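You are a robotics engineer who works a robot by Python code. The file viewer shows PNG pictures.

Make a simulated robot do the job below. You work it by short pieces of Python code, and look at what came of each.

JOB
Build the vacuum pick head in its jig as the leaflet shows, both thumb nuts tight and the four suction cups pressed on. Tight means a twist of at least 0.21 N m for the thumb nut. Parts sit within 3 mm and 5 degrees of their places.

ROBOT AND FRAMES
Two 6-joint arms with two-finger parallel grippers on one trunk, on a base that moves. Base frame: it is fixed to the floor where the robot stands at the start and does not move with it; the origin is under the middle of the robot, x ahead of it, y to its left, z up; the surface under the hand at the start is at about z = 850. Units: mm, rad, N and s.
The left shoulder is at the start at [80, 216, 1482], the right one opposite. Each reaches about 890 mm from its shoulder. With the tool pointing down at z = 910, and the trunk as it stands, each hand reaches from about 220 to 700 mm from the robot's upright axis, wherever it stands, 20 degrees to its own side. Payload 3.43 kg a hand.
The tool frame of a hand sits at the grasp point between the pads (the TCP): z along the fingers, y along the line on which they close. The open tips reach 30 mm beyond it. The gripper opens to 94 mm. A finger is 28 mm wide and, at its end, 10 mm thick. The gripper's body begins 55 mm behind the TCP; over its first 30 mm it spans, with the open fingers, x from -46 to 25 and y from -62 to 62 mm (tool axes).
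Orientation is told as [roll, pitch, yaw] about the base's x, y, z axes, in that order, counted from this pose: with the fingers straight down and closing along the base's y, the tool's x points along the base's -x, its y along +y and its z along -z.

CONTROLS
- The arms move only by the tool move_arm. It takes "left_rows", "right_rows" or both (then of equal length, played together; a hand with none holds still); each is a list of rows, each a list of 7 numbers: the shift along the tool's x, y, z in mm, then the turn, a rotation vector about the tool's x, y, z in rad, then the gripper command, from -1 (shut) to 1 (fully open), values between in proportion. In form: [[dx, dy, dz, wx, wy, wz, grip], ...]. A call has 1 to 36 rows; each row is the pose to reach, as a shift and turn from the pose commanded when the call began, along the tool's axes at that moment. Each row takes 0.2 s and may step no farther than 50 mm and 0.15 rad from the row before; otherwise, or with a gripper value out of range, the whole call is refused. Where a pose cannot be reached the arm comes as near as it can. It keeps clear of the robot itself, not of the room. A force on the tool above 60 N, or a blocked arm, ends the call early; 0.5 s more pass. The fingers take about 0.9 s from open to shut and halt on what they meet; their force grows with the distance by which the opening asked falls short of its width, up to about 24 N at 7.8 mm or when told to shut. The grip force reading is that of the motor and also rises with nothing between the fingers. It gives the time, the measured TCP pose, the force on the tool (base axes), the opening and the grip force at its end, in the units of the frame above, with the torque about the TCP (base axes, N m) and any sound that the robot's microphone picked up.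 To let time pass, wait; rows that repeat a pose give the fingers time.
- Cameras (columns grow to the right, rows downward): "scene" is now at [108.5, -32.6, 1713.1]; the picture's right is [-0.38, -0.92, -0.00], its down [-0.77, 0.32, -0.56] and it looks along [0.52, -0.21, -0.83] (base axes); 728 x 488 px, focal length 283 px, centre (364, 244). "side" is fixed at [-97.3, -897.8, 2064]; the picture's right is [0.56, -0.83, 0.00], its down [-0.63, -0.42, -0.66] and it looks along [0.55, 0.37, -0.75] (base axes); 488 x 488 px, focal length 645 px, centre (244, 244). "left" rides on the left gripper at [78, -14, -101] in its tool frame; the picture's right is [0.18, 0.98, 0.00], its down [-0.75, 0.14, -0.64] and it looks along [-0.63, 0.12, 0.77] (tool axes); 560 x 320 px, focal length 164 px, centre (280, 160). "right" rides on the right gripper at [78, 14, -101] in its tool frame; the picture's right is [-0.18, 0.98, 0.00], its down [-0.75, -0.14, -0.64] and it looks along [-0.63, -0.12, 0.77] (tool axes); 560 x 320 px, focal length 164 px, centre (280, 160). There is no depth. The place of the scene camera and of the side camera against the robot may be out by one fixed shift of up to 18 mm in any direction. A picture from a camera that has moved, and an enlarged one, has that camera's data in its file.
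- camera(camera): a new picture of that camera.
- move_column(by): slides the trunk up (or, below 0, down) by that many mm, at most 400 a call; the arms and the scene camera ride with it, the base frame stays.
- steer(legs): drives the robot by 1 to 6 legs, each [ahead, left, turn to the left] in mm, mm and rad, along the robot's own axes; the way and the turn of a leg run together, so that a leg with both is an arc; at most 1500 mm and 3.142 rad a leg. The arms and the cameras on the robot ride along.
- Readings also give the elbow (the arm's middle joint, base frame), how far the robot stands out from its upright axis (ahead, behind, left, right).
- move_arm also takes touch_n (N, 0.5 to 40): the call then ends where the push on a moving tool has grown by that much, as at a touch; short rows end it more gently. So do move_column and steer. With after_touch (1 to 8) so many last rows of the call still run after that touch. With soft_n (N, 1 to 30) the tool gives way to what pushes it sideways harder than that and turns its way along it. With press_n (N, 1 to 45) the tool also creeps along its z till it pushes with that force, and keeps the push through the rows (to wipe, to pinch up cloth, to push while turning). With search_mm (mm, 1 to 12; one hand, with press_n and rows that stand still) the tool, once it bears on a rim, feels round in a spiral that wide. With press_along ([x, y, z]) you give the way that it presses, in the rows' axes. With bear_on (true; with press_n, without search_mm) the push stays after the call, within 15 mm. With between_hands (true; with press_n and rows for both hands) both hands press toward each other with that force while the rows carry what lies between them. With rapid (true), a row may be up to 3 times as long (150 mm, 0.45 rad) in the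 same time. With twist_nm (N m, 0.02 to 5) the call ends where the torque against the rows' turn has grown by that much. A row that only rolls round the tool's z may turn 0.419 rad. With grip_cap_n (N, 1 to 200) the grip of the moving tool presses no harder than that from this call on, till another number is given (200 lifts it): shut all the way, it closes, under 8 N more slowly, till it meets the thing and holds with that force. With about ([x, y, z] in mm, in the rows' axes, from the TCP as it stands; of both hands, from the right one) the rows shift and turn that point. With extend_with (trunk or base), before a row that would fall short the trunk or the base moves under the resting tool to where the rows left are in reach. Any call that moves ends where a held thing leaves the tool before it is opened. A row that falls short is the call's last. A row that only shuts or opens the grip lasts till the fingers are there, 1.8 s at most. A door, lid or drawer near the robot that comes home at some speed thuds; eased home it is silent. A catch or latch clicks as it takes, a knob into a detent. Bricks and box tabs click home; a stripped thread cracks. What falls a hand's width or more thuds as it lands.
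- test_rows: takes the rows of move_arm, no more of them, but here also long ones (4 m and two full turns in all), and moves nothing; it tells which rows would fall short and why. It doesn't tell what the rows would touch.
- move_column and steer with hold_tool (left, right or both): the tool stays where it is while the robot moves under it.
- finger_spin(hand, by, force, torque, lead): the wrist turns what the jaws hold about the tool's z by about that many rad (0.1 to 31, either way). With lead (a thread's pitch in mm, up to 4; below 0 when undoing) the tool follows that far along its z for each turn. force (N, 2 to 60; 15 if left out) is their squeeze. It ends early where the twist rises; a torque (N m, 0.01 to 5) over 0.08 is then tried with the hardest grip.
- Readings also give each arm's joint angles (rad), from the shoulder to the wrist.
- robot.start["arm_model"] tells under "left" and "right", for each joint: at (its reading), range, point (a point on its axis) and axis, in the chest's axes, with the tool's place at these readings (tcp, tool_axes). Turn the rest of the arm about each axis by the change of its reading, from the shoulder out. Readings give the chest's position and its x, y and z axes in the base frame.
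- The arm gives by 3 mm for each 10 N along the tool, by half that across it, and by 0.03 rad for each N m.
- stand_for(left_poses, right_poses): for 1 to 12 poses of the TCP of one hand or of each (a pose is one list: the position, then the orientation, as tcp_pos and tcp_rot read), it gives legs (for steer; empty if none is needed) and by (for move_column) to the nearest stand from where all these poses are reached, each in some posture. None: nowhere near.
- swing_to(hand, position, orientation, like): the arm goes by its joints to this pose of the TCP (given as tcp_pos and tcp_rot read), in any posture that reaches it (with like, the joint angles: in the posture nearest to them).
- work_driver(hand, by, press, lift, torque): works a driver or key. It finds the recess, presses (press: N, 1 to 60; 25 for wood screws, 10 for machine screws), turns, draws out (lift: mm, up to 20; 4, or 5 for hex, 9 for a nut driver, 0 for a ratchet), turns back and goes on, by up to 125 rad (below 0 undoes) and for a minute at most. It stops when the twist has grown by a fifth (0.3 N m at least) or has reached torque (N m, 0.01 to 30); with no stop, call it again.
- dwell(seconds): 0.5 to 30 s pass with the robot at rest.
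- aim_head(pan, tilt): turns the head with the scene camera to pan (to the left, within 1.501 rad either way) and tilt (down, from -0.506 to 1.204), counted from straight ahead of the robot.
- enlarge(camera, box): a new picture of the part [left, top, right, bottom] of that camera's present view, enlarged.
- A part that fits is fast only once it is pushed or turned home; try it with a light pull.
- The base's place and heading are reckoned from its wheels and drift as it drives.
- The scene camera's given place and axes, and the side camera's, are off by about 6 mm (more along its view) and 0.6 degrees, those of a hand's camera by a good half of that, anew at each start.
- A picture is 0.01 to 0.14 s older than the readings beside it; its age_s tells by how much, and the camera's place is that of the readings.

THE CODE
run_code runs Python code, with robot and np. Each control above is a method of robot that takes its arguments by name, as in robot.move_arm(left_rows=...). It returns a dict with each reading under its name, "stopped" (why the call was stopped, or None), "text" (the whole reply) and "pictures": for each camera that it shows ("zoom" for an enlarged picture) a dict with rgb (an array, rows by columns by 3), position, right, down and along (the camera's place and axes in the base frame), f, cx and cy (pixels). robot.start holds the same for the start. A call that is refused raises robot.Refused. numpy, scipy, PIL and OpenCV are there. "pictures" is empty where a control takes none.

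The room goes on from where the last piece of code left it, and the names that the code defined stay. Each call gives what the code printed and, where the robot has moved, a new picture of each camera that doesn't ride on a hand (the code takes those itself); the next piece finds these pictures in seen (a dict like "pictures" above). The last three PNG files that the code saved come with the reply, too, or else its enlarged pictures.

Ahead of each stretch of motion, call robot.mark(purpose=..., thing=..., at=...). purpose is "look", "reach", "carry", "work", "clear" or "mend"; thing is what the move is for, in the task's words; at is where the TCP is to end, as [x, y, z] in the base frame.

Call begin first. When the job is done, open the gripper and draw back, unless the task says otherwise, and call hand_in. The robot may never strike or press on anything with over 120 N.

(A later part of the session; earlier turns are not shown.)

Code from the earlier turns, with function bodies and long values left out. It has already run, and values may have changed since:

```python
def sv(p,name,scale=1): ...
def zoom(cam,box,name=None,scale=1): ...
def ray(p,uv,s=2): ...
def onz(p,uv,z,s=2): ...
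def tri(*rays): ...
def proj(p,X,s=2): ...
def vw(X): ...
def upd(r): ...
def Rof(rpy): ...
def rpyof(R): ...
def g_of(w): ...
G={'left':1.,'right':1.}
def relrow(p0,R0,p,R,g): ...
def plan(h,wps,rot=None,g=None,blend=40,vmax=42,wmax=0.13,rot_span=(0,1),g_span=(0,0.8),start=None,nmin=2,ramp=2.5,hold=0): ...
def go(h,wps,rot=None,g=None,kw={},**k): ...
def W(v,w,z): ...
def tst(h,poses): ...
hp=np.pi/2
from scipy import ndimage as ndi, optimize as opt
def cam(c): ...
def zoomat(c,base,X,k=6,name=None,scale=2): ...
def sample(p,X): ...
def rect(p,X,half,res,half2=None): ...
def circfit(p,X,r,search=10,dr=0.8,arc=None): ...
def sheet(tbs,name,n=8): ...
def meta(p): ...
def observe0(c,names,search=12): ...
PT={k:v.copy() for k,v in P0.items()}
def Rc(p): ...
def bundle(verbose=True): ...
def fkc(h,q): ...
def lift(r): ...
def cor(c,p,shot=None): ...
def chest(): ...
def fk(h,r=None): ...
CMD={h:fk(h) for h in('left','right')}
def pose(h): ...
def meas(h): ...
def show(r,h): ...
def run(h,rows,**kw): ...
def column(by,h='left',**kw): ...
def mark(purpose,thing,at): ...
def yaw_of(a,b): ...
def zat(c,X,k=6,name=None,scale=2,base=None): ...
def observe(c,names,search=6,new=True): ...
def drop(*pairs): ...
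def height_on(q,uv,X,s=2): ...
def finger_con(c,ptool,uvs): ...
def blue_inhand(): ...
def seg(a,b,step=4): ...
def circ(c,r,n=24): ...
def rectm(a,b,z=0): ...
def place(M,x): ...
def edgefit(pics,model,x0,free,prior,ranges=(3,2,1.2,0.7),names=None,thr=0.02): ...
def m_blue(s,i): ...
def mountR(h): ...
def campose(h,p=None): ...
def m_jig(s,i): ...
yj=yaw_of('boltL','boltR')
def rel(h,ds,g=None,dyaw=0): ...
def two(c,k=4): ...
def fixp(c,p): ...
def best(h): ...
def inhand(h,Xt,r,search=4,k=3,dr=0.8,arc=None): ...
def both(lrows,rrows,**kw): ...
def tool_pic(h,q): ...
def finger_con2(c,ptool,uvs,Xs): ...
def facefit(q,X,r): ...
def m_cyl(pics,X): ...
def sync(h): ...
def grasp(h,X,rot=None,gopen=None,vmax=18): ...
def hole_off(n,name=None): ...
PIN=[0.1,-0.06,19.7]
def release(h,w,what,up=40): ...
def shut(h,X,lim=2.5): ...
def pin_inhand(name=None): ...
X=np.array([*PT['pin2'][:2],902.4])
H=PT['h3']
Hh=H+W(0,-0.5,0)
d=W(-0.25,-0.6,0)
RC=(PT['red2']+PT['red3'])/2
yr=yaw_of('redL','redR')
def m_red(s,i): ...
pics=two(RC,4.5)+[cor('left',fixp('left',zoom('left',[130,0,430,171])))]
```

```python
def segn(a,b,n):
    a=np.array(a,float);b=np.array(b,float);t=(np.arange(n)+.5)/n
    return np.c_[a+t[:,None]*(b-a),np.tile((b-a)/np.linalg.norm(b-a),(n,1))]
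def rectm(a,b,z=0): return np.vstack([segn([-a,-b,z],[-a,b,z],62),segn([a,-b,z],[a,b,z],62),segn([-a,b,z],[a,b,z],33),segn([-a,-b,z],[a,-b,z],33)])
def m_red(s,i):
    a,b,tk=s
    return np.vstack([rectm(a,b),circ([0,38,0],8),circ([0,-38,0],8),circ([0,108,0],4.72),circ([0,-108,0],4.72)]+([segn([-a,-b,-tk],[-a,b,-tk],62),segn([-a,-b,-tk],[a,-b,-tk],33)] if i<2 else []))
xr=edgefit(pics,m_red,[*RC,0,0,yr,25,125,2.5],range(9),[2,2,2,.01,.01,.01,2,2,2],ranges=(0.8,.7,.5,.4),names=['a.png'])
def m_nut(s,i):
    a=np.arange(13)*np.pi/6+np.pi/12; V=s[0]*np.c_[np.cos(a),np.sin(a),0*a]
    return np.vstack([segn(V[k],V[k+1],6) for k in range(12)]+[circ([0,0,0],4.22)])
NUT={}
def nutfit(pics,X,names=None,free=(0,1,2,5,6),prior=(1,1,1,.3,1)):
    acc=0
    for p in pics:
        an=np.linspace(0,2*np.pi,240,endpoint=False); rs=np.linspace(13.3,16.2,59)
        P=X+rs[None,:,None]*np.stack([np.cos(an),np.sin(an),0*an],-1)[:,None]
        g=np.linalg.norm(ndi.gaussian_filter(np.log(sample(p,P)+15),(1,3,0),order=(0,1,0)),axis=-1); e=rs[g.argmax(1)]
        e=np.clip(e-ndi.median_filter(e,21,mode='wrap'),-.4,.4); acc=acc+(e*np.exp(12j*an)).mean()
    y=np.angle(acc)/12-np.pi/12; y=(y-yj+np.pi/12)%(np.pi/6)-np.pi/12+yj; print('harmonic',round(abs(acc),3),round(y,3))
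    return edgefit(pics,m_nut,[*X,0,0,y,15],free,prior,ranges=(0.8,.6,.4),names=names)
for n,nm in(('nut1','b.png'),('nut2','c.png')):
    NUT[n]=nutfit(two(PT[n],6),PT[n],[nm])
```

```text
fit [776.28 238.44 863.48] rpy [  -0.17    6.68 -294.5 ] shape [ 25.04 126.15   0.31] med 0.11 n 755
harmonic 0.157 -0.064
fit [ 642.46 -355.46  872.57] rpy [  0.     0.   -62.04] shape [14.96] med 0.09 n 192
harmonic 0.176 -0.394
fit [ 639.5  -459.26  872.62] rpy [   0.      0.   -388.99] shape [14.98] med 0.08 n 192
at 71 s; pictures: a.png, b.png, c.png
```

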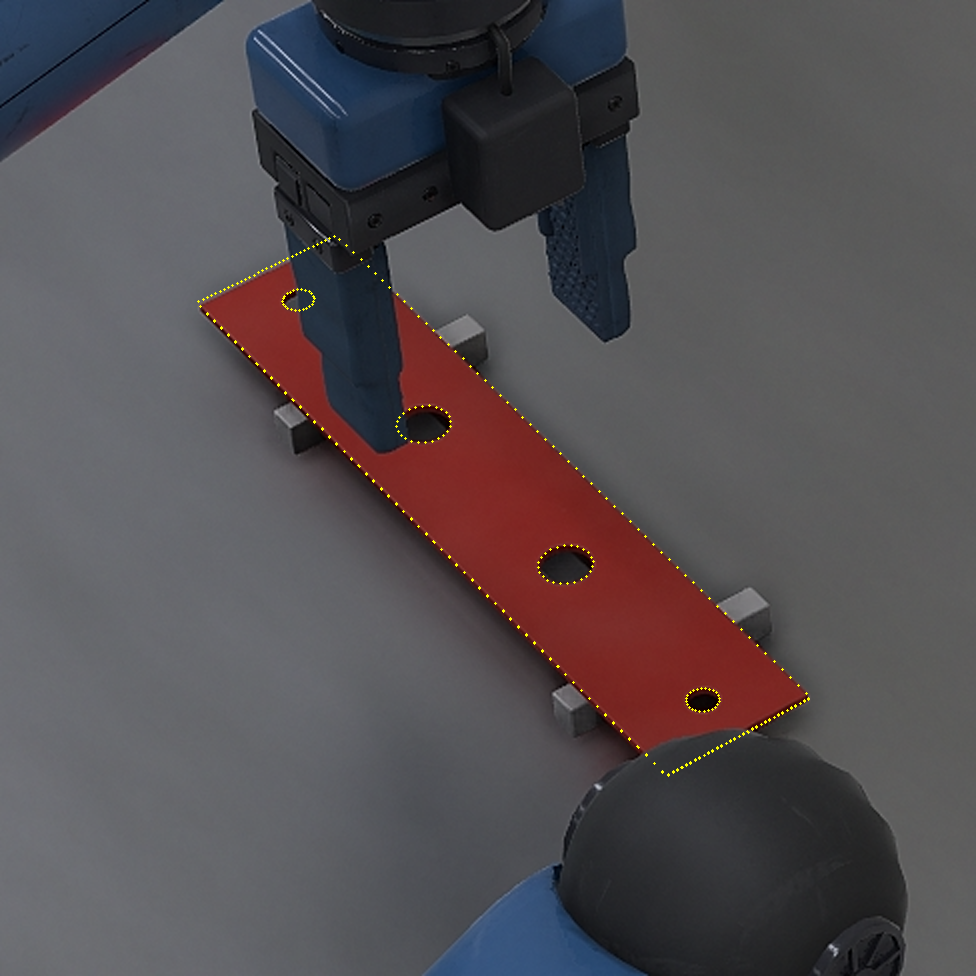

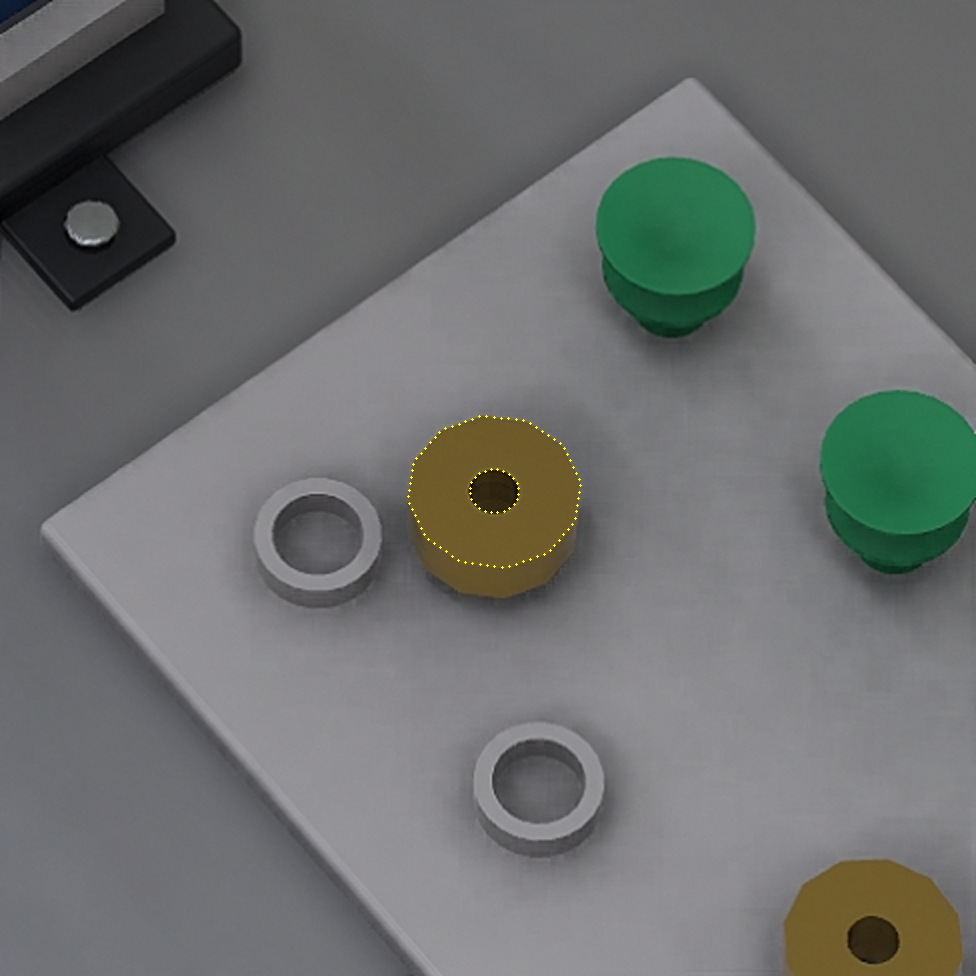

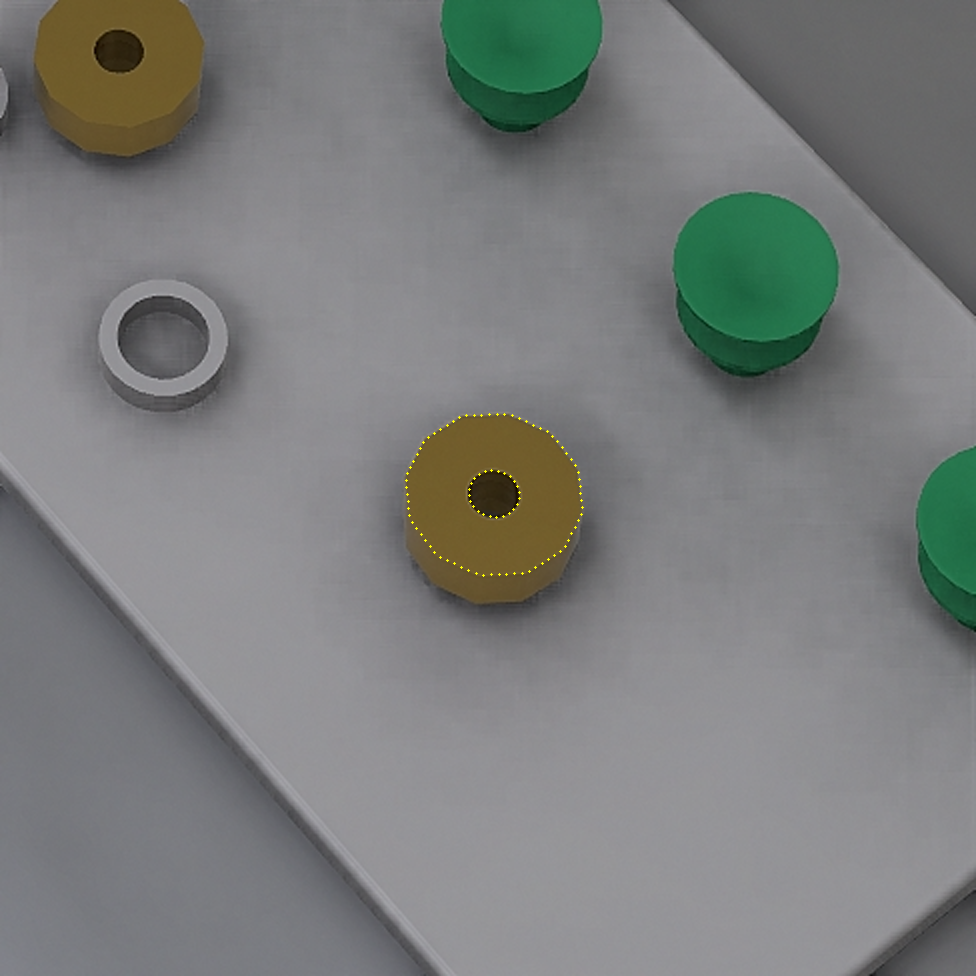

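```python
r=release('right',30,'second brown pin')
t=pose('right')[0]; N=PT['nut2']; X=np.array([RC[0],RC[1],887.3])
mark('reach','red gasket',X)
rr=plan('right',[[t[0],t[1],962],[N[0],N[1],955],[N[0],N[1],930]],[0,0,NUT['nut2'][5]-hp],g_of(44),blend=[30,60],vmax=40,ramp=3,rot_span=(.15,.9),g_span=(.15,.8))
CMD['left']=(CMD['left'][0]+W(0.5,0.3,0.5),CMD['left'][1])
l=plan('left',[X],[0,0,yr-hp],vmax=12)
r=both([[0,0,0,0,0,0,G['left']]]*(len(rr)-len(l))+l,rr)
r=shut('left',X)
t,R=best('left'); zr_t=(R.T@(RC-t))[2]
def red_inhand():
    a=inhand('left',[38,0,zr_t],8); b=inhand('left',[-38,0,zr_t],8); print('in hand',a[0],round(a[1],2),b[0],round(b[1],2)); return [('a',a[2]),('b',b[2])]
tbs=red_inhand()
Jb=(PT['h2']+PT['h3'])/2; yb=yaw_of('h2','h3')
def m_blue2(s,i): return np.vstack([rectm(25,125),circ([0,108,s[0]],s[1]),circ([0,-108,s[0]],s[1])])
pics=two(Jb,4.5); xb=edgefit(pics,m_blue2,[*Jb,0,0,yb,24,2.9],range(8),[2,2,2,.01,.01,.01,2,.5],names=['a.png','b.png'],ranges=(1.5,1,.7,.5))
sv(cam('left'),'c.png',2)
```

```text
t 71.8 stop None | read [ 623.41 -137.65  914.5 ] fk [ 623.99 -138.52  914.64] cmd [ 623.74 -138.69  913.7 ] | rot read [   -2.     3. -1864.] fk [    0.     3. -1864.] cmd [    0.     0. -1862.] 
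   F [-0.2, -0.5, 0.8] T [0.01, -0.04, -0.01] w 29.7 gf 0.1 lift -46.0
  > left_mean force: [-0.18, -0.08, 0.01]
  > right_mean force: [0.0, 0.15, 0.56]
  > right joints allow a turn about the tool's z of: [1.222, -4.712]
13 every row is in reach
t 74.9 stop None | read [776.78 237.   886.7 ] fk [776.91 236.55 887.23] cmd [776.11 238.26 887.3 ] | rot read [    0.    -1. -1865.] fk [   -0.    -0. -1867.] cmd [    0.     0. -1865.] 
   F [-0.2, -0.3, -0.7] T [0.01, 0.02, 0.03] w 65.9 gf 0.0 lift -46.0
  > left joints allow a turn about the tool's z of: [1.396, -4.538]
  > right joints allow a turn about the tool's z of: [1.745, -4.014]
t 74.9 stop None | read [ 638.35 -457.52  929.9 ] fk [ 638.21 -459.8   929.36] cmd [ 639.53 -459.08  930.  ] | rot read [    1.     2. -1958.] fk [    2.     1. -1960.] cmd [    0.     0. -1960.] 
   F [-0.1, 0.3, 0.1] T [0.01, 0.03, -0.01] w 43.8 gf 0.0 lift -46.0
  > left joints allow a turn about the tool's z of: [1.396, -4.538]
  > right joints allow a turn about the tool's z of: [1.745, -4.014]
left to go [-1.11  1.5   0.18]
t 76.4 stop None | read [775.63 238.   887.4 ] fk [775.41 237.47 887.57] cmd [775.34 239.31 887.43] | rot read [    0.     1. -1865.] fk [   -0.    -0. -1866.] cmd [    0.     0. -1865.] 
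   F [-0.9, 0.7, 0.6] T [-0.01, -0.04, 0.0] w 48.8 gf 24.7 lift -46.0
  > left joints allow a turn about the tool's z of: [1.396, -4.538]
in hand [38.56  0.01 23.71] 8.04 [-37.52   0.06  23.71] 8.01
fit [ 623.35 -100.77  884.55] rpy [  -5.4    -0.69 -294.49] shape [24.91  2.89] med 0.14 n 473
at 76 s; pictures: scene, side, a.png, b.png, c.png
```

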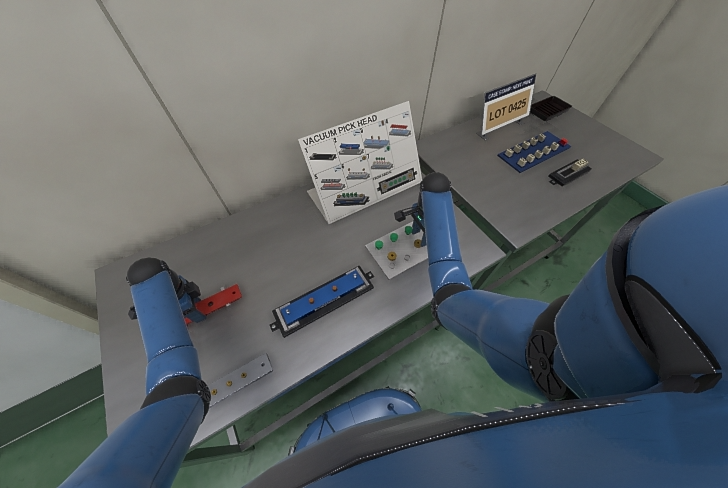

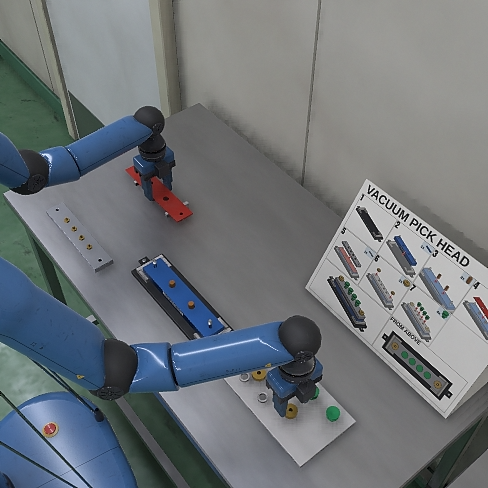

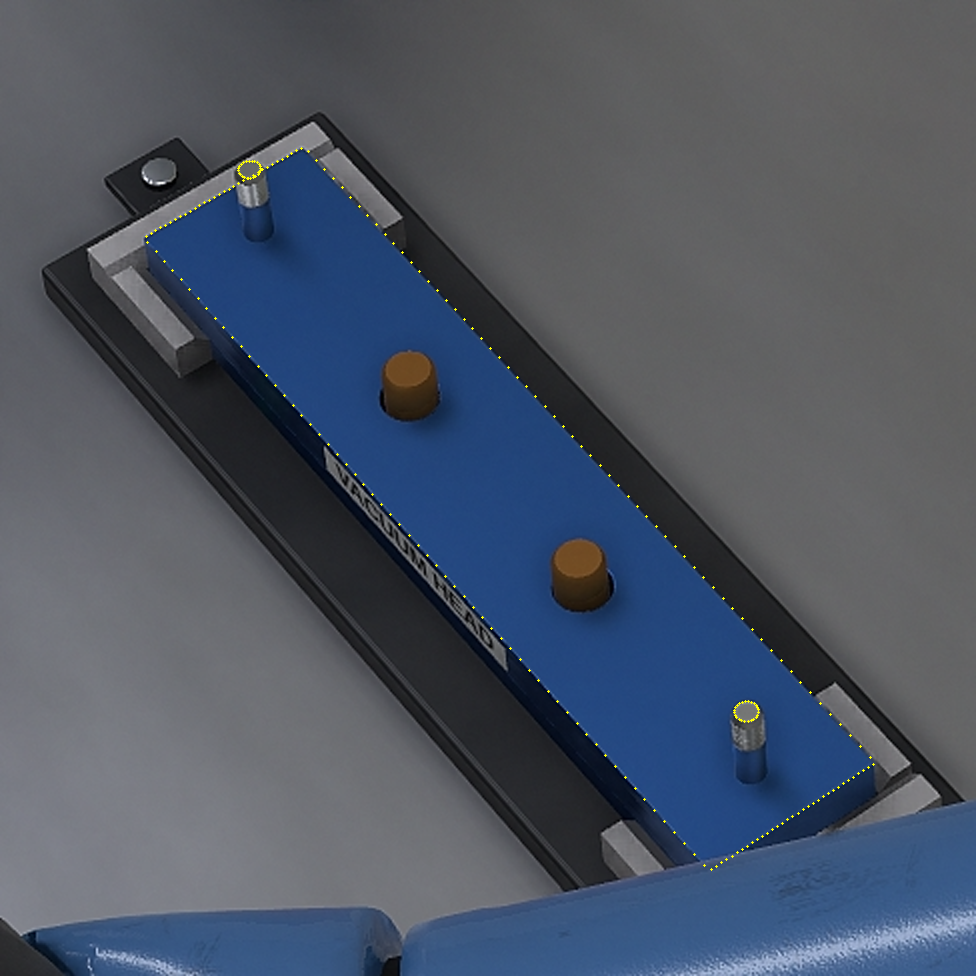

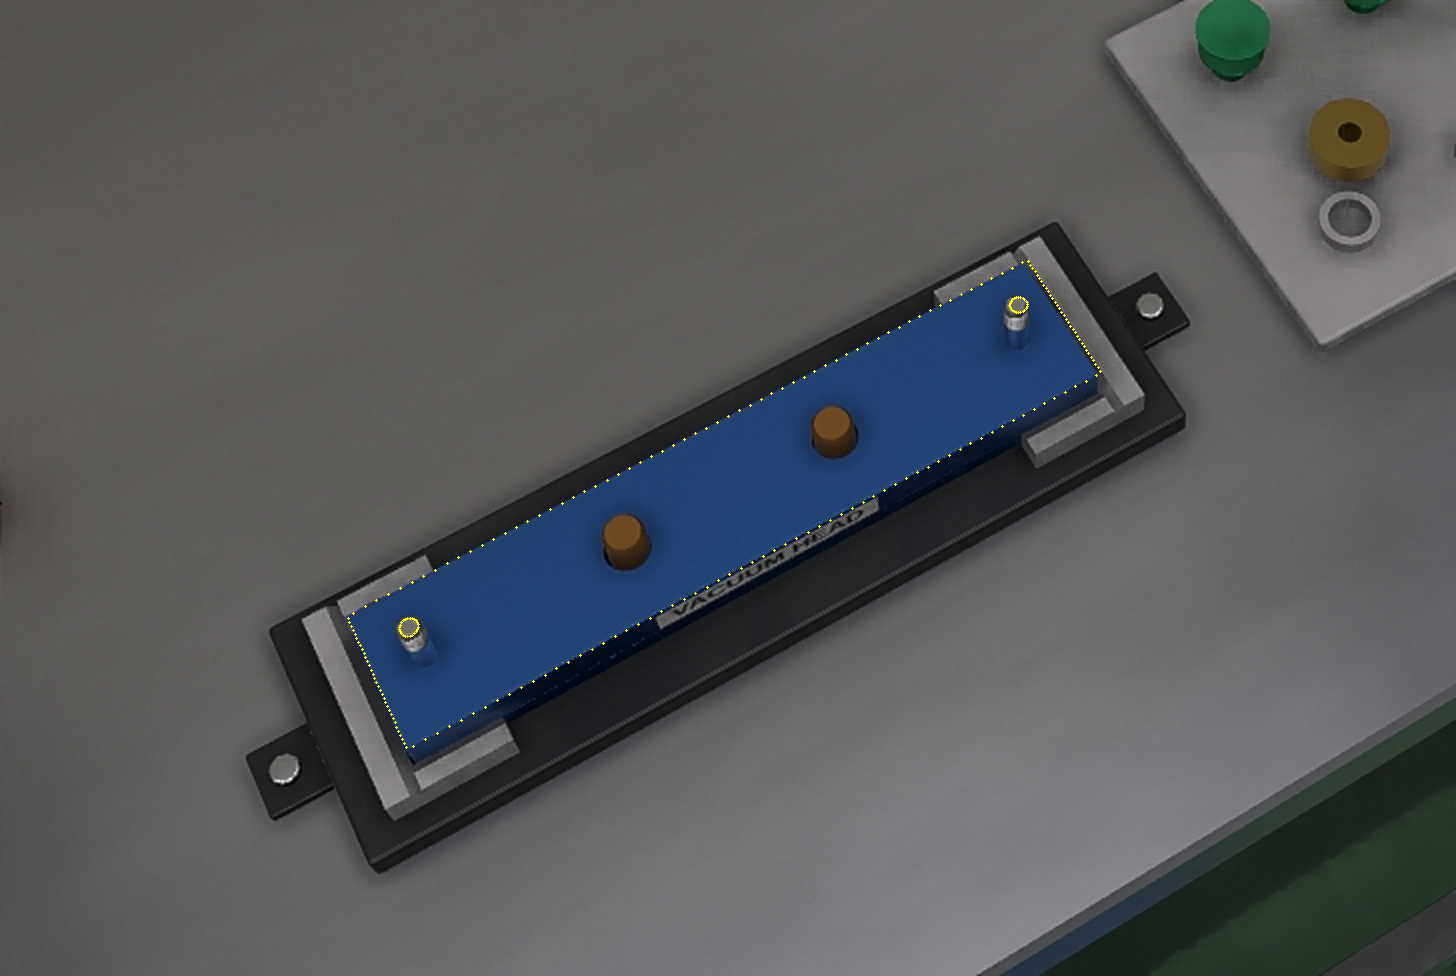

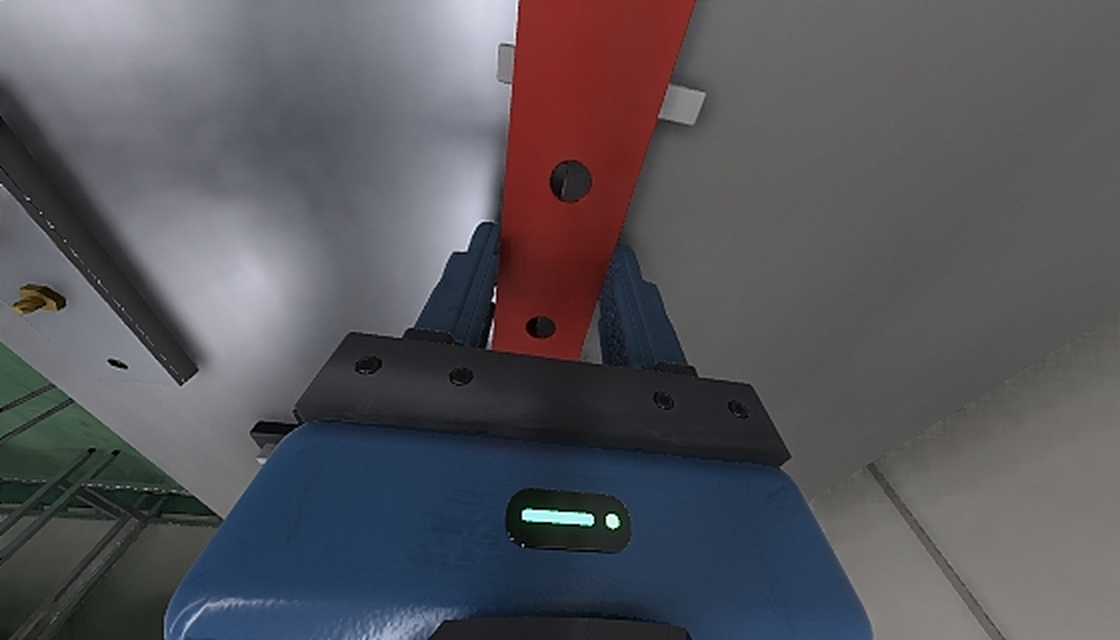

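```python
ub=np.array([-np.sin(yb),np.cos(yb),0]); vb=np.array([np.cos(yb),np.sin(yb),0])
def look(c,X,r,search=3,dr=0.3,k=6):
    q=cor(c,zat(c,X,k),{'side':1,'scene':19}.get(c)); C,rr,s,tb=circfit(q,X,r,search,dr)
    TB.append((f'{c} {rr:.2f}',tb)); return C,(q['position'],(C-q['position'])/np.linalg.norm(C-q['position']))
TB=[]; ST={}
for n,s in(('L',1),('R',-1)):
    X0=Jb+s*108*ub+[0,0,25]
    a=look('side',X0,2.8,2,0.15); b=look('scene',X0,2.8,2,0.15); x,e=tri(a[1],b[1]); ST[n]=x; print(n,'expected',vw(X0),'side',vw(a[0]),'scene',vw(b[0]),'tri',vw(x),e)
sheet(TB,'a.png')
t=pose('left')[0]; Xg=Jb-0.5*ub
mark('carry','red gasket onto the studs and pins',[Xg[0],Xg[1],912])
r=go('left',[[t[0],t[1],958],[Xg[0],Xg[1],958],[Xg[0],Xg[1],938]],[0,0,yb-hp],blend=[45,45],vmax=30,ramp=3.5)
TB+=red_inhand()
def plate_off(zt,rh,cx=0.5):
    t,R=best('left'); out={}
    XR=t+R@[cx-108,0,zt]; XL=t+R@[cx+108,0,zt]
    a=look('side',XR,rh); b=look('scene',XR,rh); xR,e=tri(a[1],b[1]); print('R expected',vw(XR),'tri',vw(xR),e,'side',vw(a[0]),'scene',vw(b[0]))
    xL=look('side',XL,rh)[0]; print('L expected',vw(XL),'side',vw(xL))
    return xL,xR
xL,xR=plate_off(zr_t,4.72)
sheet(TB,'a.png'); zat('side',Jb+[0,0,25],4.5,'b.png'); sv(cam('left'),'c.png',2)
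```

```text
L expected [622.33   8.38 907.54] side [622.53   8.96 907.54] scene [622.84   8.26 907.54] tri [622.24   8.18 908.61] [0.1, 0.1]
R expected [ 624.78 -207.6   907.54] side [ 625.38 -207.31  907.54] scene [ 625.72 -207.81  907.54] tri [ 625.27 -207.66  908.2 ] [0.1, 0.1]
t 80.3 stop None | read [ 624.7  -100.13  937.2 ] fk [ 623.52 -100.58  936.8 ] cmd [ 623.56 -100.11  938.  ] | rot read [    0.     1. -1865.] fk [   -1.     1. -1866.] cmd [    0.     0. -1864.] 
   F [1.3, -0.1, -0.6] T [-0.05, 0.0, -0.03] w 48.8 gf 23.6 lift -46.0
  > left joints allow a turn about the tool's z of: [2.094, -3.84]
in hand [39.08 -0.13 23.71] 7.64 [-37.54   0.1   23.71] 7.98
R expected [ 624.77 -208.03  913.05] tri [ 625.53 -208.08  913.88] [0.1, 0.1] side [ 625.94 -207.56  913.05] scene [ 625.83 -208.28  913.05]
L expected [622.62   7.96 913.11] side [623.13   7.4  913.11]
at 80 s; pictures: scene, side, a.png, b.png, c.png
```

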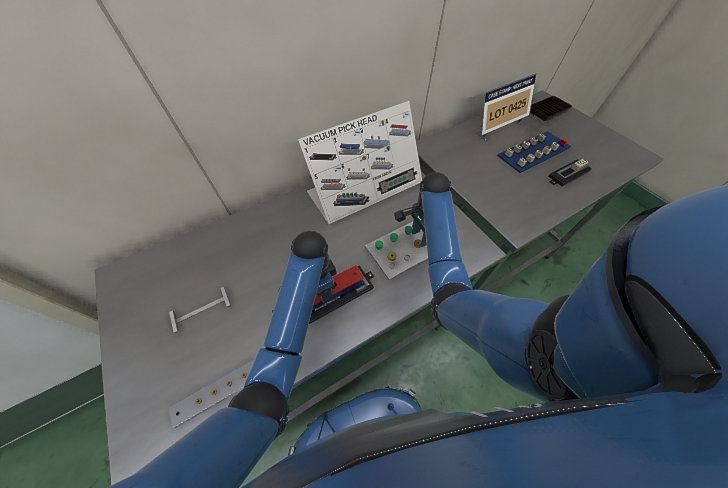

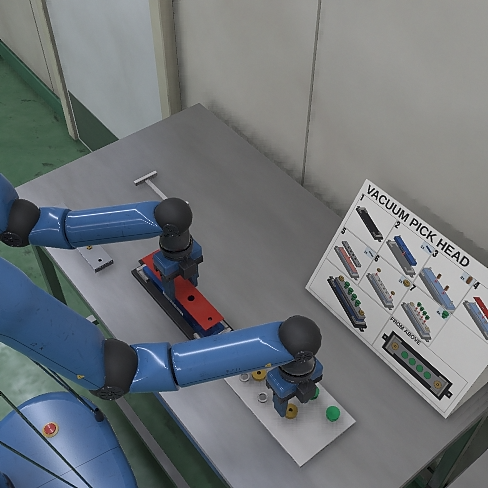

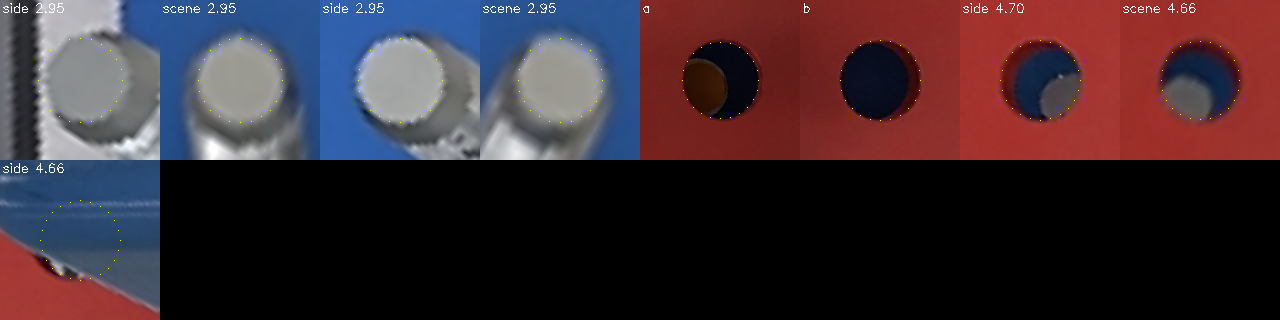

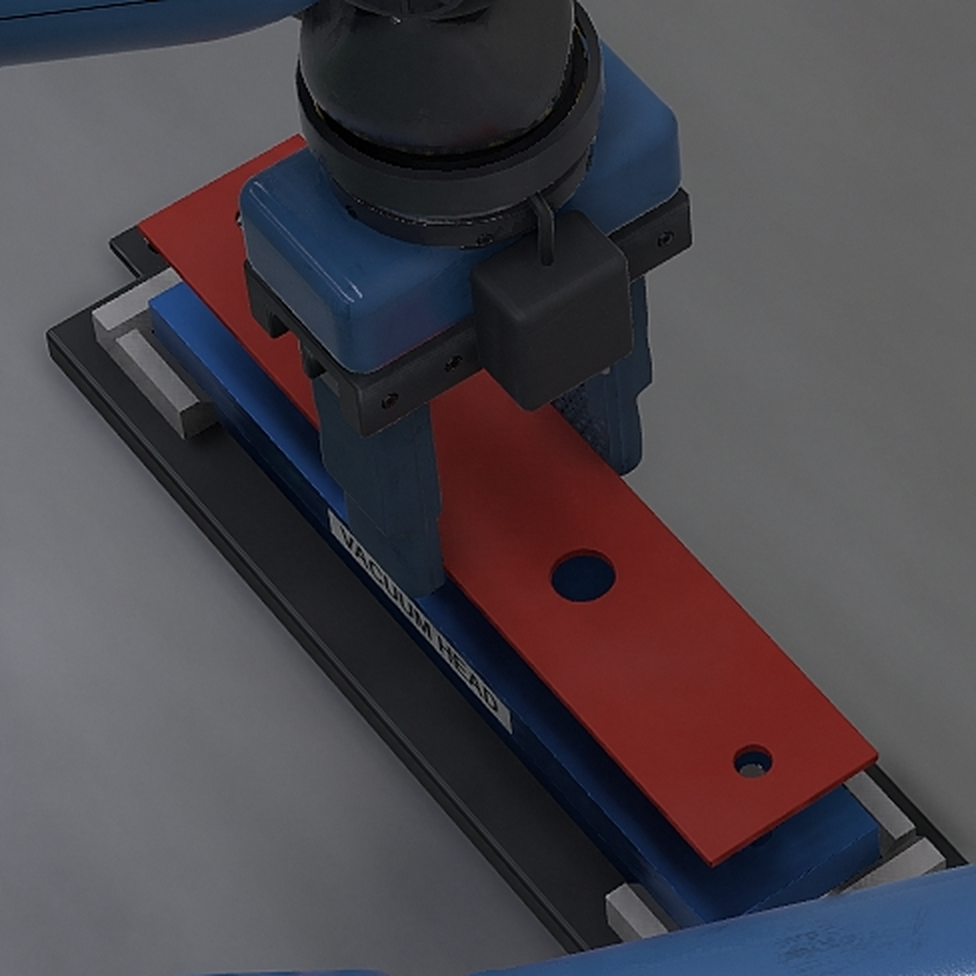

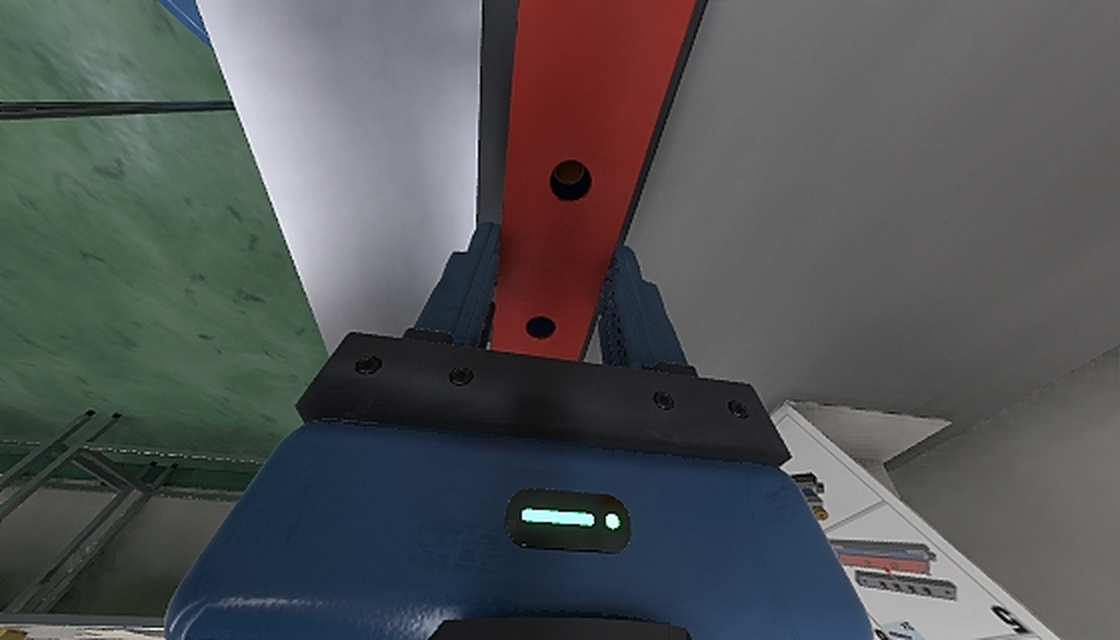

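```python
d=W(-0.5,0.4,0)
r=run('left',rel('left',[d+[0,0,-z] for z in (1.2,2.6,4,5.5,7.5,10,13,15,16.5,18,20,22,23.3)],dyaw=0.003),touch_n=4)
TB=red_inhand(); xL,xR=plate_off(zr_t,4.72)
zat('side',Jb+[0,0,10],4.5,'b.png'); sv(cam('left'),'c.png',2)
```

```text
t 83.4 stop None | read [ 623.3  -100.36  915.9 ] fk [ 622.95 -100.09  915.05] cmd [623.06 -99.71 914.7 ] | rot read [    0.     1. -1865.] fk [   -2.     1. -1866.] cmd [    0.     0. -1861.] 
   F [0.6, -0.1, 0.0] T [0.02, -0.01, 0.02] w 48.8 gf 24.5 lift -46.0
  > left joints allow a turn about the tool's z of: [2.094, -3.84]
in hand [38.41  0.1  23.71] 8.22 [-37.65   0.07  23.71] 8.21
R expected [ 624.08 -207.64  891.69] tri [ 624.8  -207.84  891.99] [0.2, 0.2] side [ 624.65 -207.75  891.69] scene [ 625.2  -207.9   891.69]
L expected [621.77   8.34 891.6 ] side [624.28  11.5  891.6 ]
at 83 s; pictures: scene, side, b.png, c.png
```

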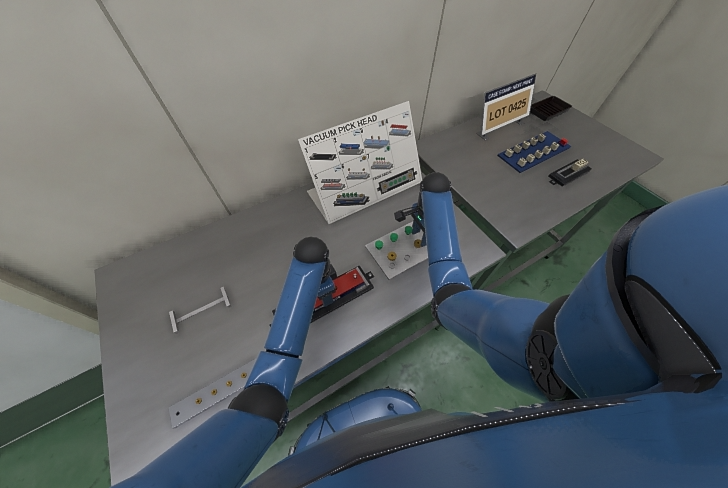

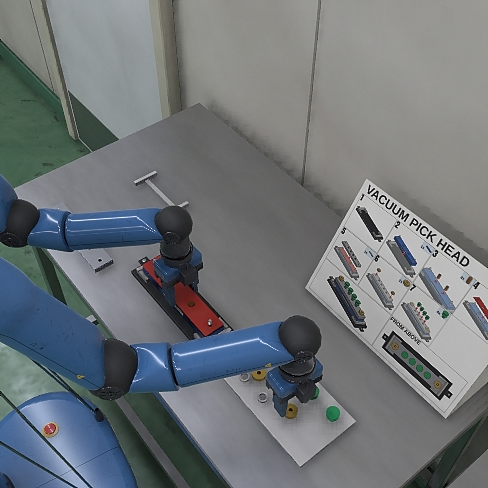

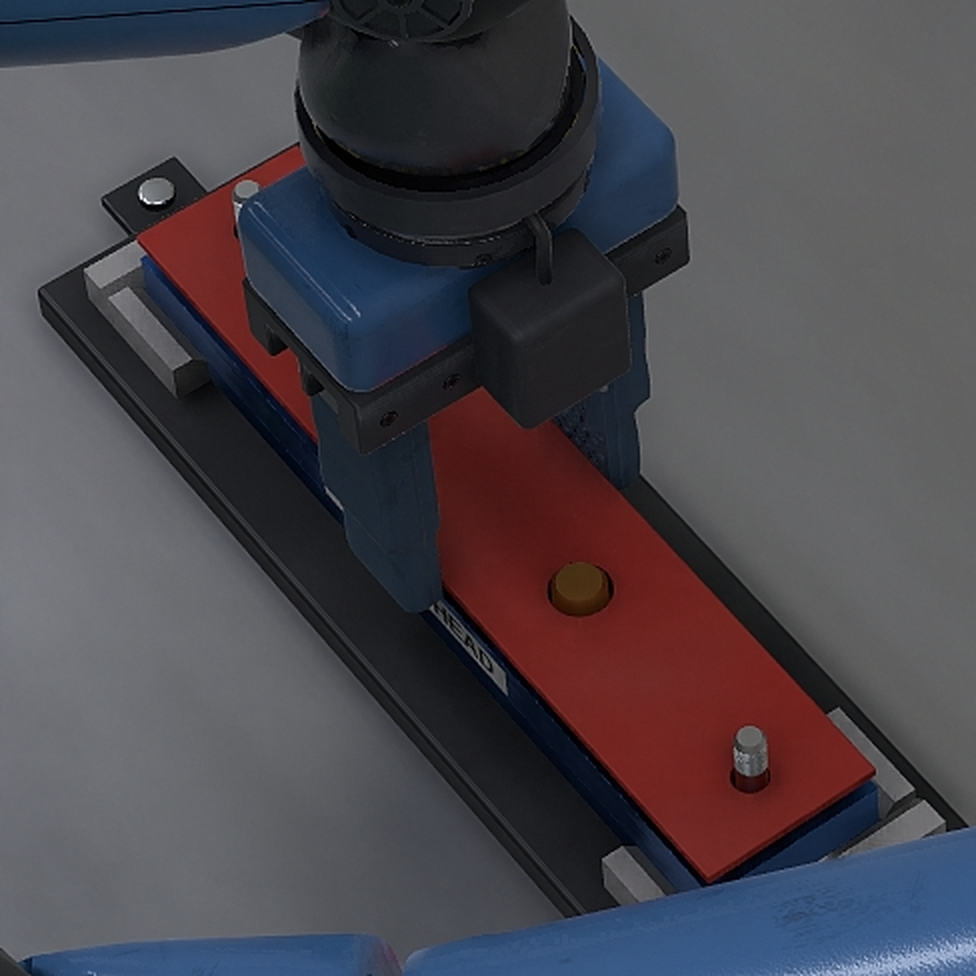

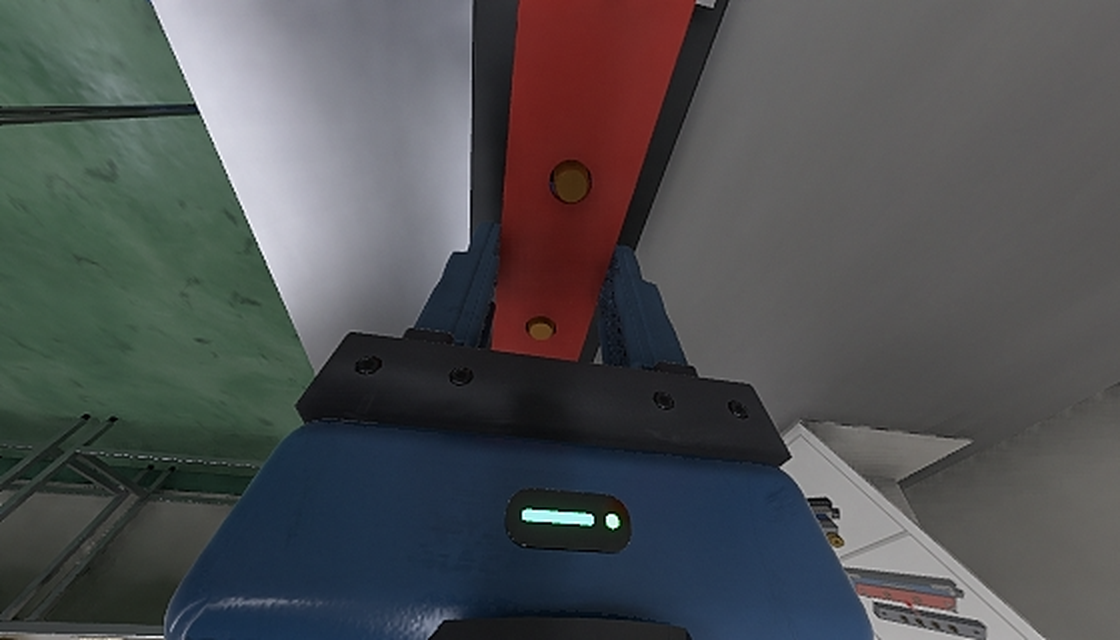

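```python
r=run('left',rel('left',[[0,0,-1.2],[0,0,-2],[0,0,-2]],[-1,-1,g_of(64)]))
GC=(PT['greyL']+PT['greyR'])/2; yg=yaw_of('greyL','greyR'); X=np.array([GC[0],GC[1],881.8]); t=pose('left')[0]
mark('reach','grey plate with the four nipples',X)
rows=plan('left',[[t[0],t[1],957],[X[0],X[1],950],X+[0,0,4]],[0,0,yg-hp],g_of(68),blend=[25,45],vmax=40,ramp=3.5)
tt=robot.test_rows(left_rows=rows)['text']; print(len(rows),tt,vw(GC),yg)
if 'every row' in tt: r=run('left',rows)
zat('side',Jb+[0,0,10],4.5,'a.png'); zat('side',GC,4.5,'b.png'); sv(cam('left'),'c.png',2)
```

```text
t 84.5 stop None | read [ 624.06 -100.75  911.8 ] fk [622.76 -99.92 912.17] cmd [623.06 -99.71 912.7 ] | rot read [   -2.     2. -1857.] fk [   -3.     3. -1858.] cmd [    0.     0. -1861.] 
   F [0.0, 0.0, 0.2] T [-0.02, 0.02, 0.01] w 64.3 gf 0.0 lift -46.0
  > left joints allow a turn about the tool's z of: [2.094, -3.84]
15 every row is in reach [534.31 229.85 862.74] -0.2912744574714188
t 88.0 stop None | read [533.26 228.27 886.2 ] fk [533.91 228.18 886.95] cmd [534.31 229.85 885.8 ] | rot read [    1.    -1. -1857.] fk [    2.    -2. -1858.] cmd [    0.     0. -1862.] 
   F [0.3, -0.2, -0.1] T [-0.01, 0.0, 0.04] w 66.9 gf 0.0 lift -46.0
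  > left joints allow a turn about the tool's z of: [1.222, -4.538]
at 88 s; pictures: scene, side, a.png, b.png, c.png
```

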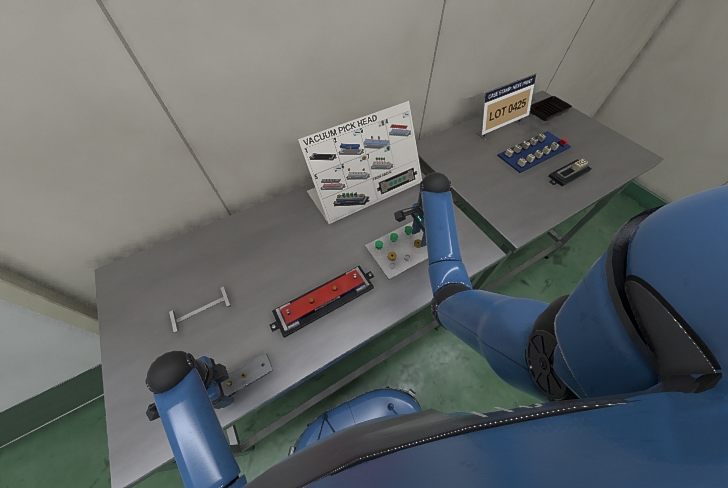

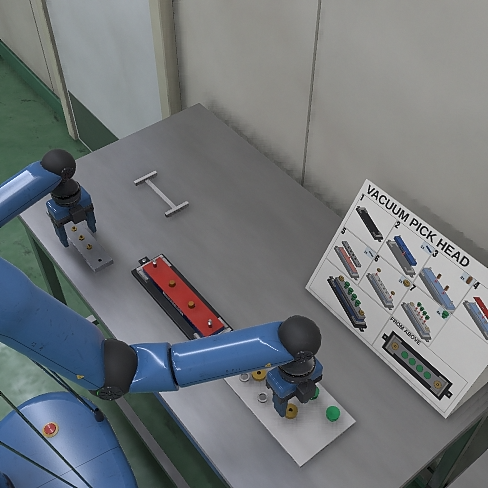

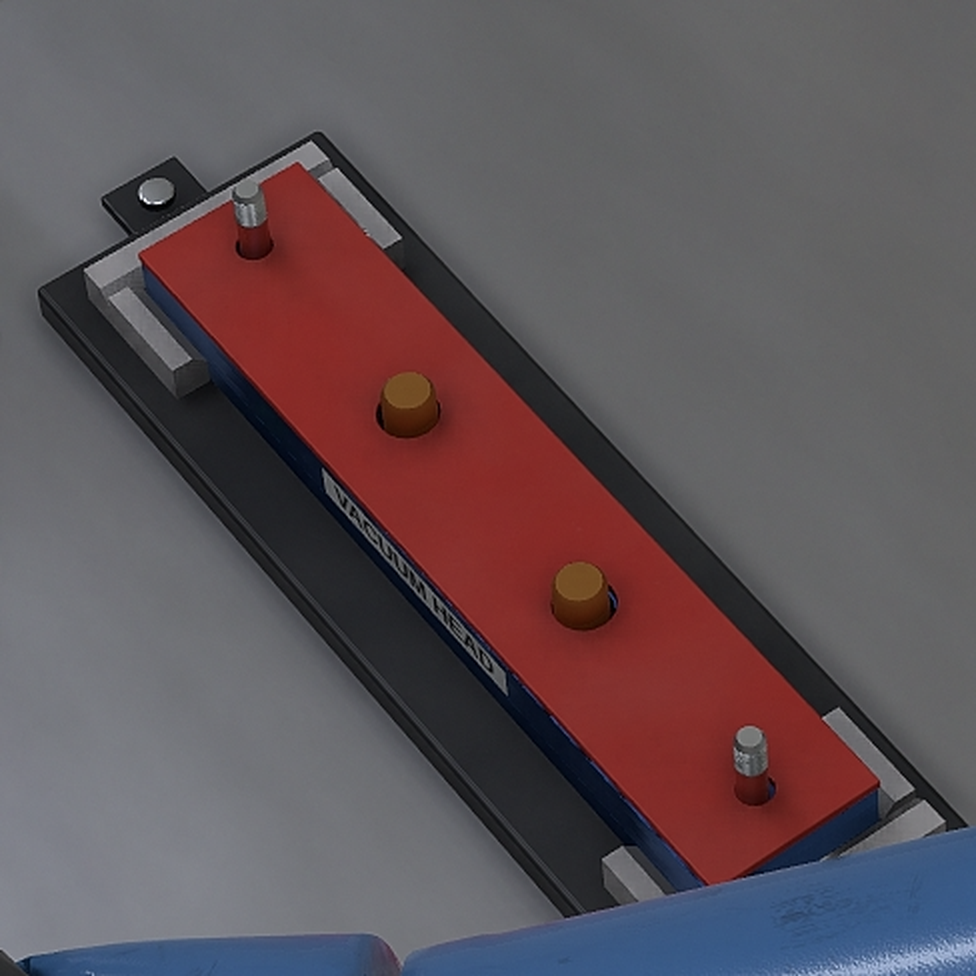

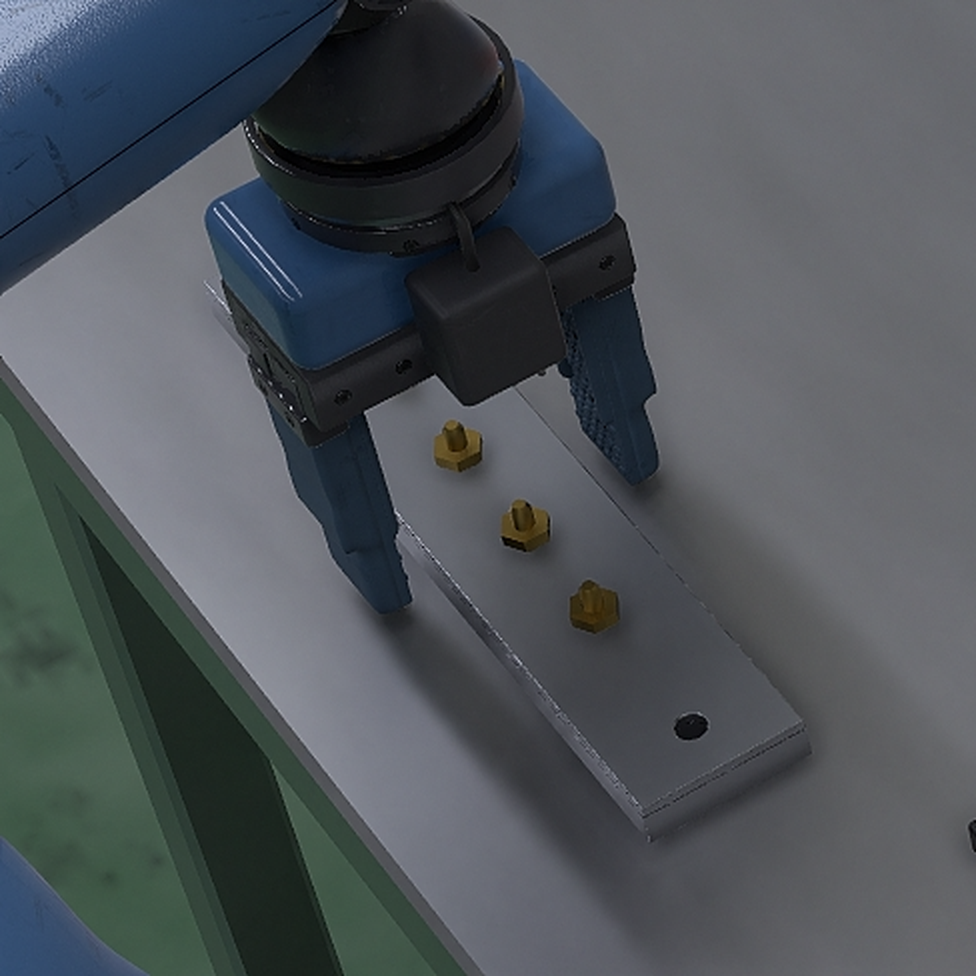

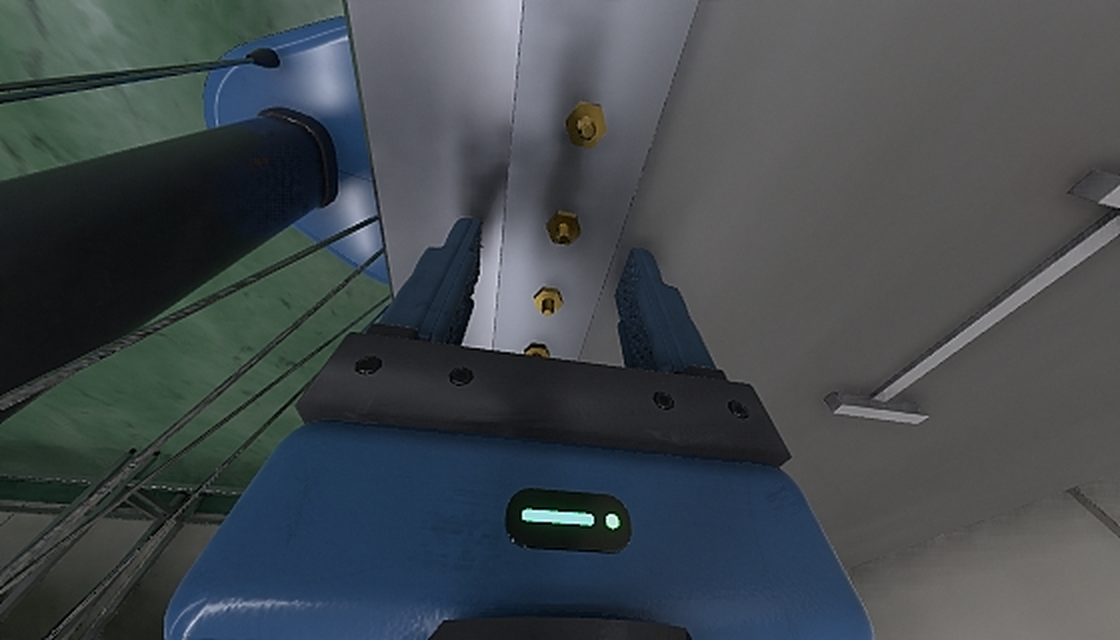

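```python
TB=[]
def studs():
    for n,s in(('L',1),('R',-1)):
        a=look('side',ST[n],3.0,2,0.15); b=look('scene',ST[n],3.0,2,0.15); x,e=tri(a[1],b[1]); ST[n]=x; print('stud',n,vw(x),e)
studs()
for n in('h2','h3'):
    X0=PT[n]+[0,0,12.5]; a=look('side',X0,5.85,2,0.05); b=look('scene',X0,5.85,2,0.05); print('pin top',vw(tri(a[1],b[1])[0]))
d=X-best('left')[0]; print(vw(d))
r=run('left',rel('left',[d*.6,d,d],[G['left'],G['left'],-1]))
t,R=best('left'); zg_t=(R.T@(GC-t))[2]; print('plate in tool',R.T@(GC-t))
xL,xR=plate_off(zg_t,4.6,0); cxg=(R.T@(xR-t))[0]+108; print('cx',cxg,R.T@(xR-t))
z0=zat('left',t+R@[30,0,10],3)
if 47<r['left_grip_width']<51:
    Jb=(ST['L']+ST['R'])/2; d=ST['L']-ST['R']; yb=np.arctan2(d[1],d[0])-hp; Jb[2]=882.7
    Xg=Jb-cxg*ub-0.3*vb; t=pose('left')[0]
    mark('carry','grey plate onto the studs and pins',[Xg[0],Xg[1],916.5])
    r=go('left',[[t[0],t[1],957],[Xg[0],Xg[1],957],[Xg[0],Xg[1],943.5]],[0,0,yb-hp],blend=[50,40],vmax=22,ramp=4.5)
    xL,xR=plate_off(zg_t,4.6,cxg)
sheet(TB,'a.png'); zat('side',Jb+[0,0,25],4.5,'b.png'); sv(cam('left'),'c.png',2)
```

```text
stud L [622.37   8.33 908.3 ] [0.0, 0.0]
stud R [ 625.3  -207.65  908.13] [0.1, 0.1]
pin top [623.56 -62.26 894.93]
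pin top [ 623.94 -137.34  894.83]
[ 0.61  1.56 -4.81]
t 89.8 stop None | read [535.52 230.76 880.5 ] fk [534.85 230.1  881.02] cmd [534.92 231.4  880.99] | rot read [    1.    -1. -1857.] fk [    1.    -2. -1858.] cmd [    0.     0. -1862.] 
   F [-1.5, 1.4, 1.3] T [-0.02, -0.06, -0.01] w 49.8 gf 24.0 lift -46.0
  > left joints allow a turn about the tool's z of: [1.222, -4.538]
plate in tool [-0.57 -0.66 18.15]
R expected [536.94 122.44 863.03] tri [536.68 122.02 862.58] [0.0, 0.0] side [536.57 121.64 863.03] scene [536.52 121.93 863.03]
L expected [532.99 338.41 862.44] side [531.15 340.51 862.44]
cx -0.41729164928577234 [-108.42   -0.26   18.61]
t 94.7 stop None | read [624.18 -98.82 943.8 ] fk [624.06 -99.21 943.74] cmd [623.53 -99.24 943.5 ] | rot read [    1.    -1. -1857.] fk [    1.    -1. -1858.] cmd [    0.     0. -1862.] 
   F [-0.3, 0.6, -4.1] T [-0.02, -0.01, -0.01] w 49.8 gf 24.1 lift -46.0
  > left joints allow a turn about the tool's z of: [2.094, -3.84]
R expected [ 626.47 -207.53  925.68] tri [ 626.98 -207.76  925.37] [0.1, 0.1] side [ 626.92 -207.93  925.68] scene [ 626.77 -207.69  925.68]
L expected [622.4    8.43 925.32] side [623.17   8.44 925.32]
at 95 s; pictures: scene, side, a.png, b.png, c.png
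```

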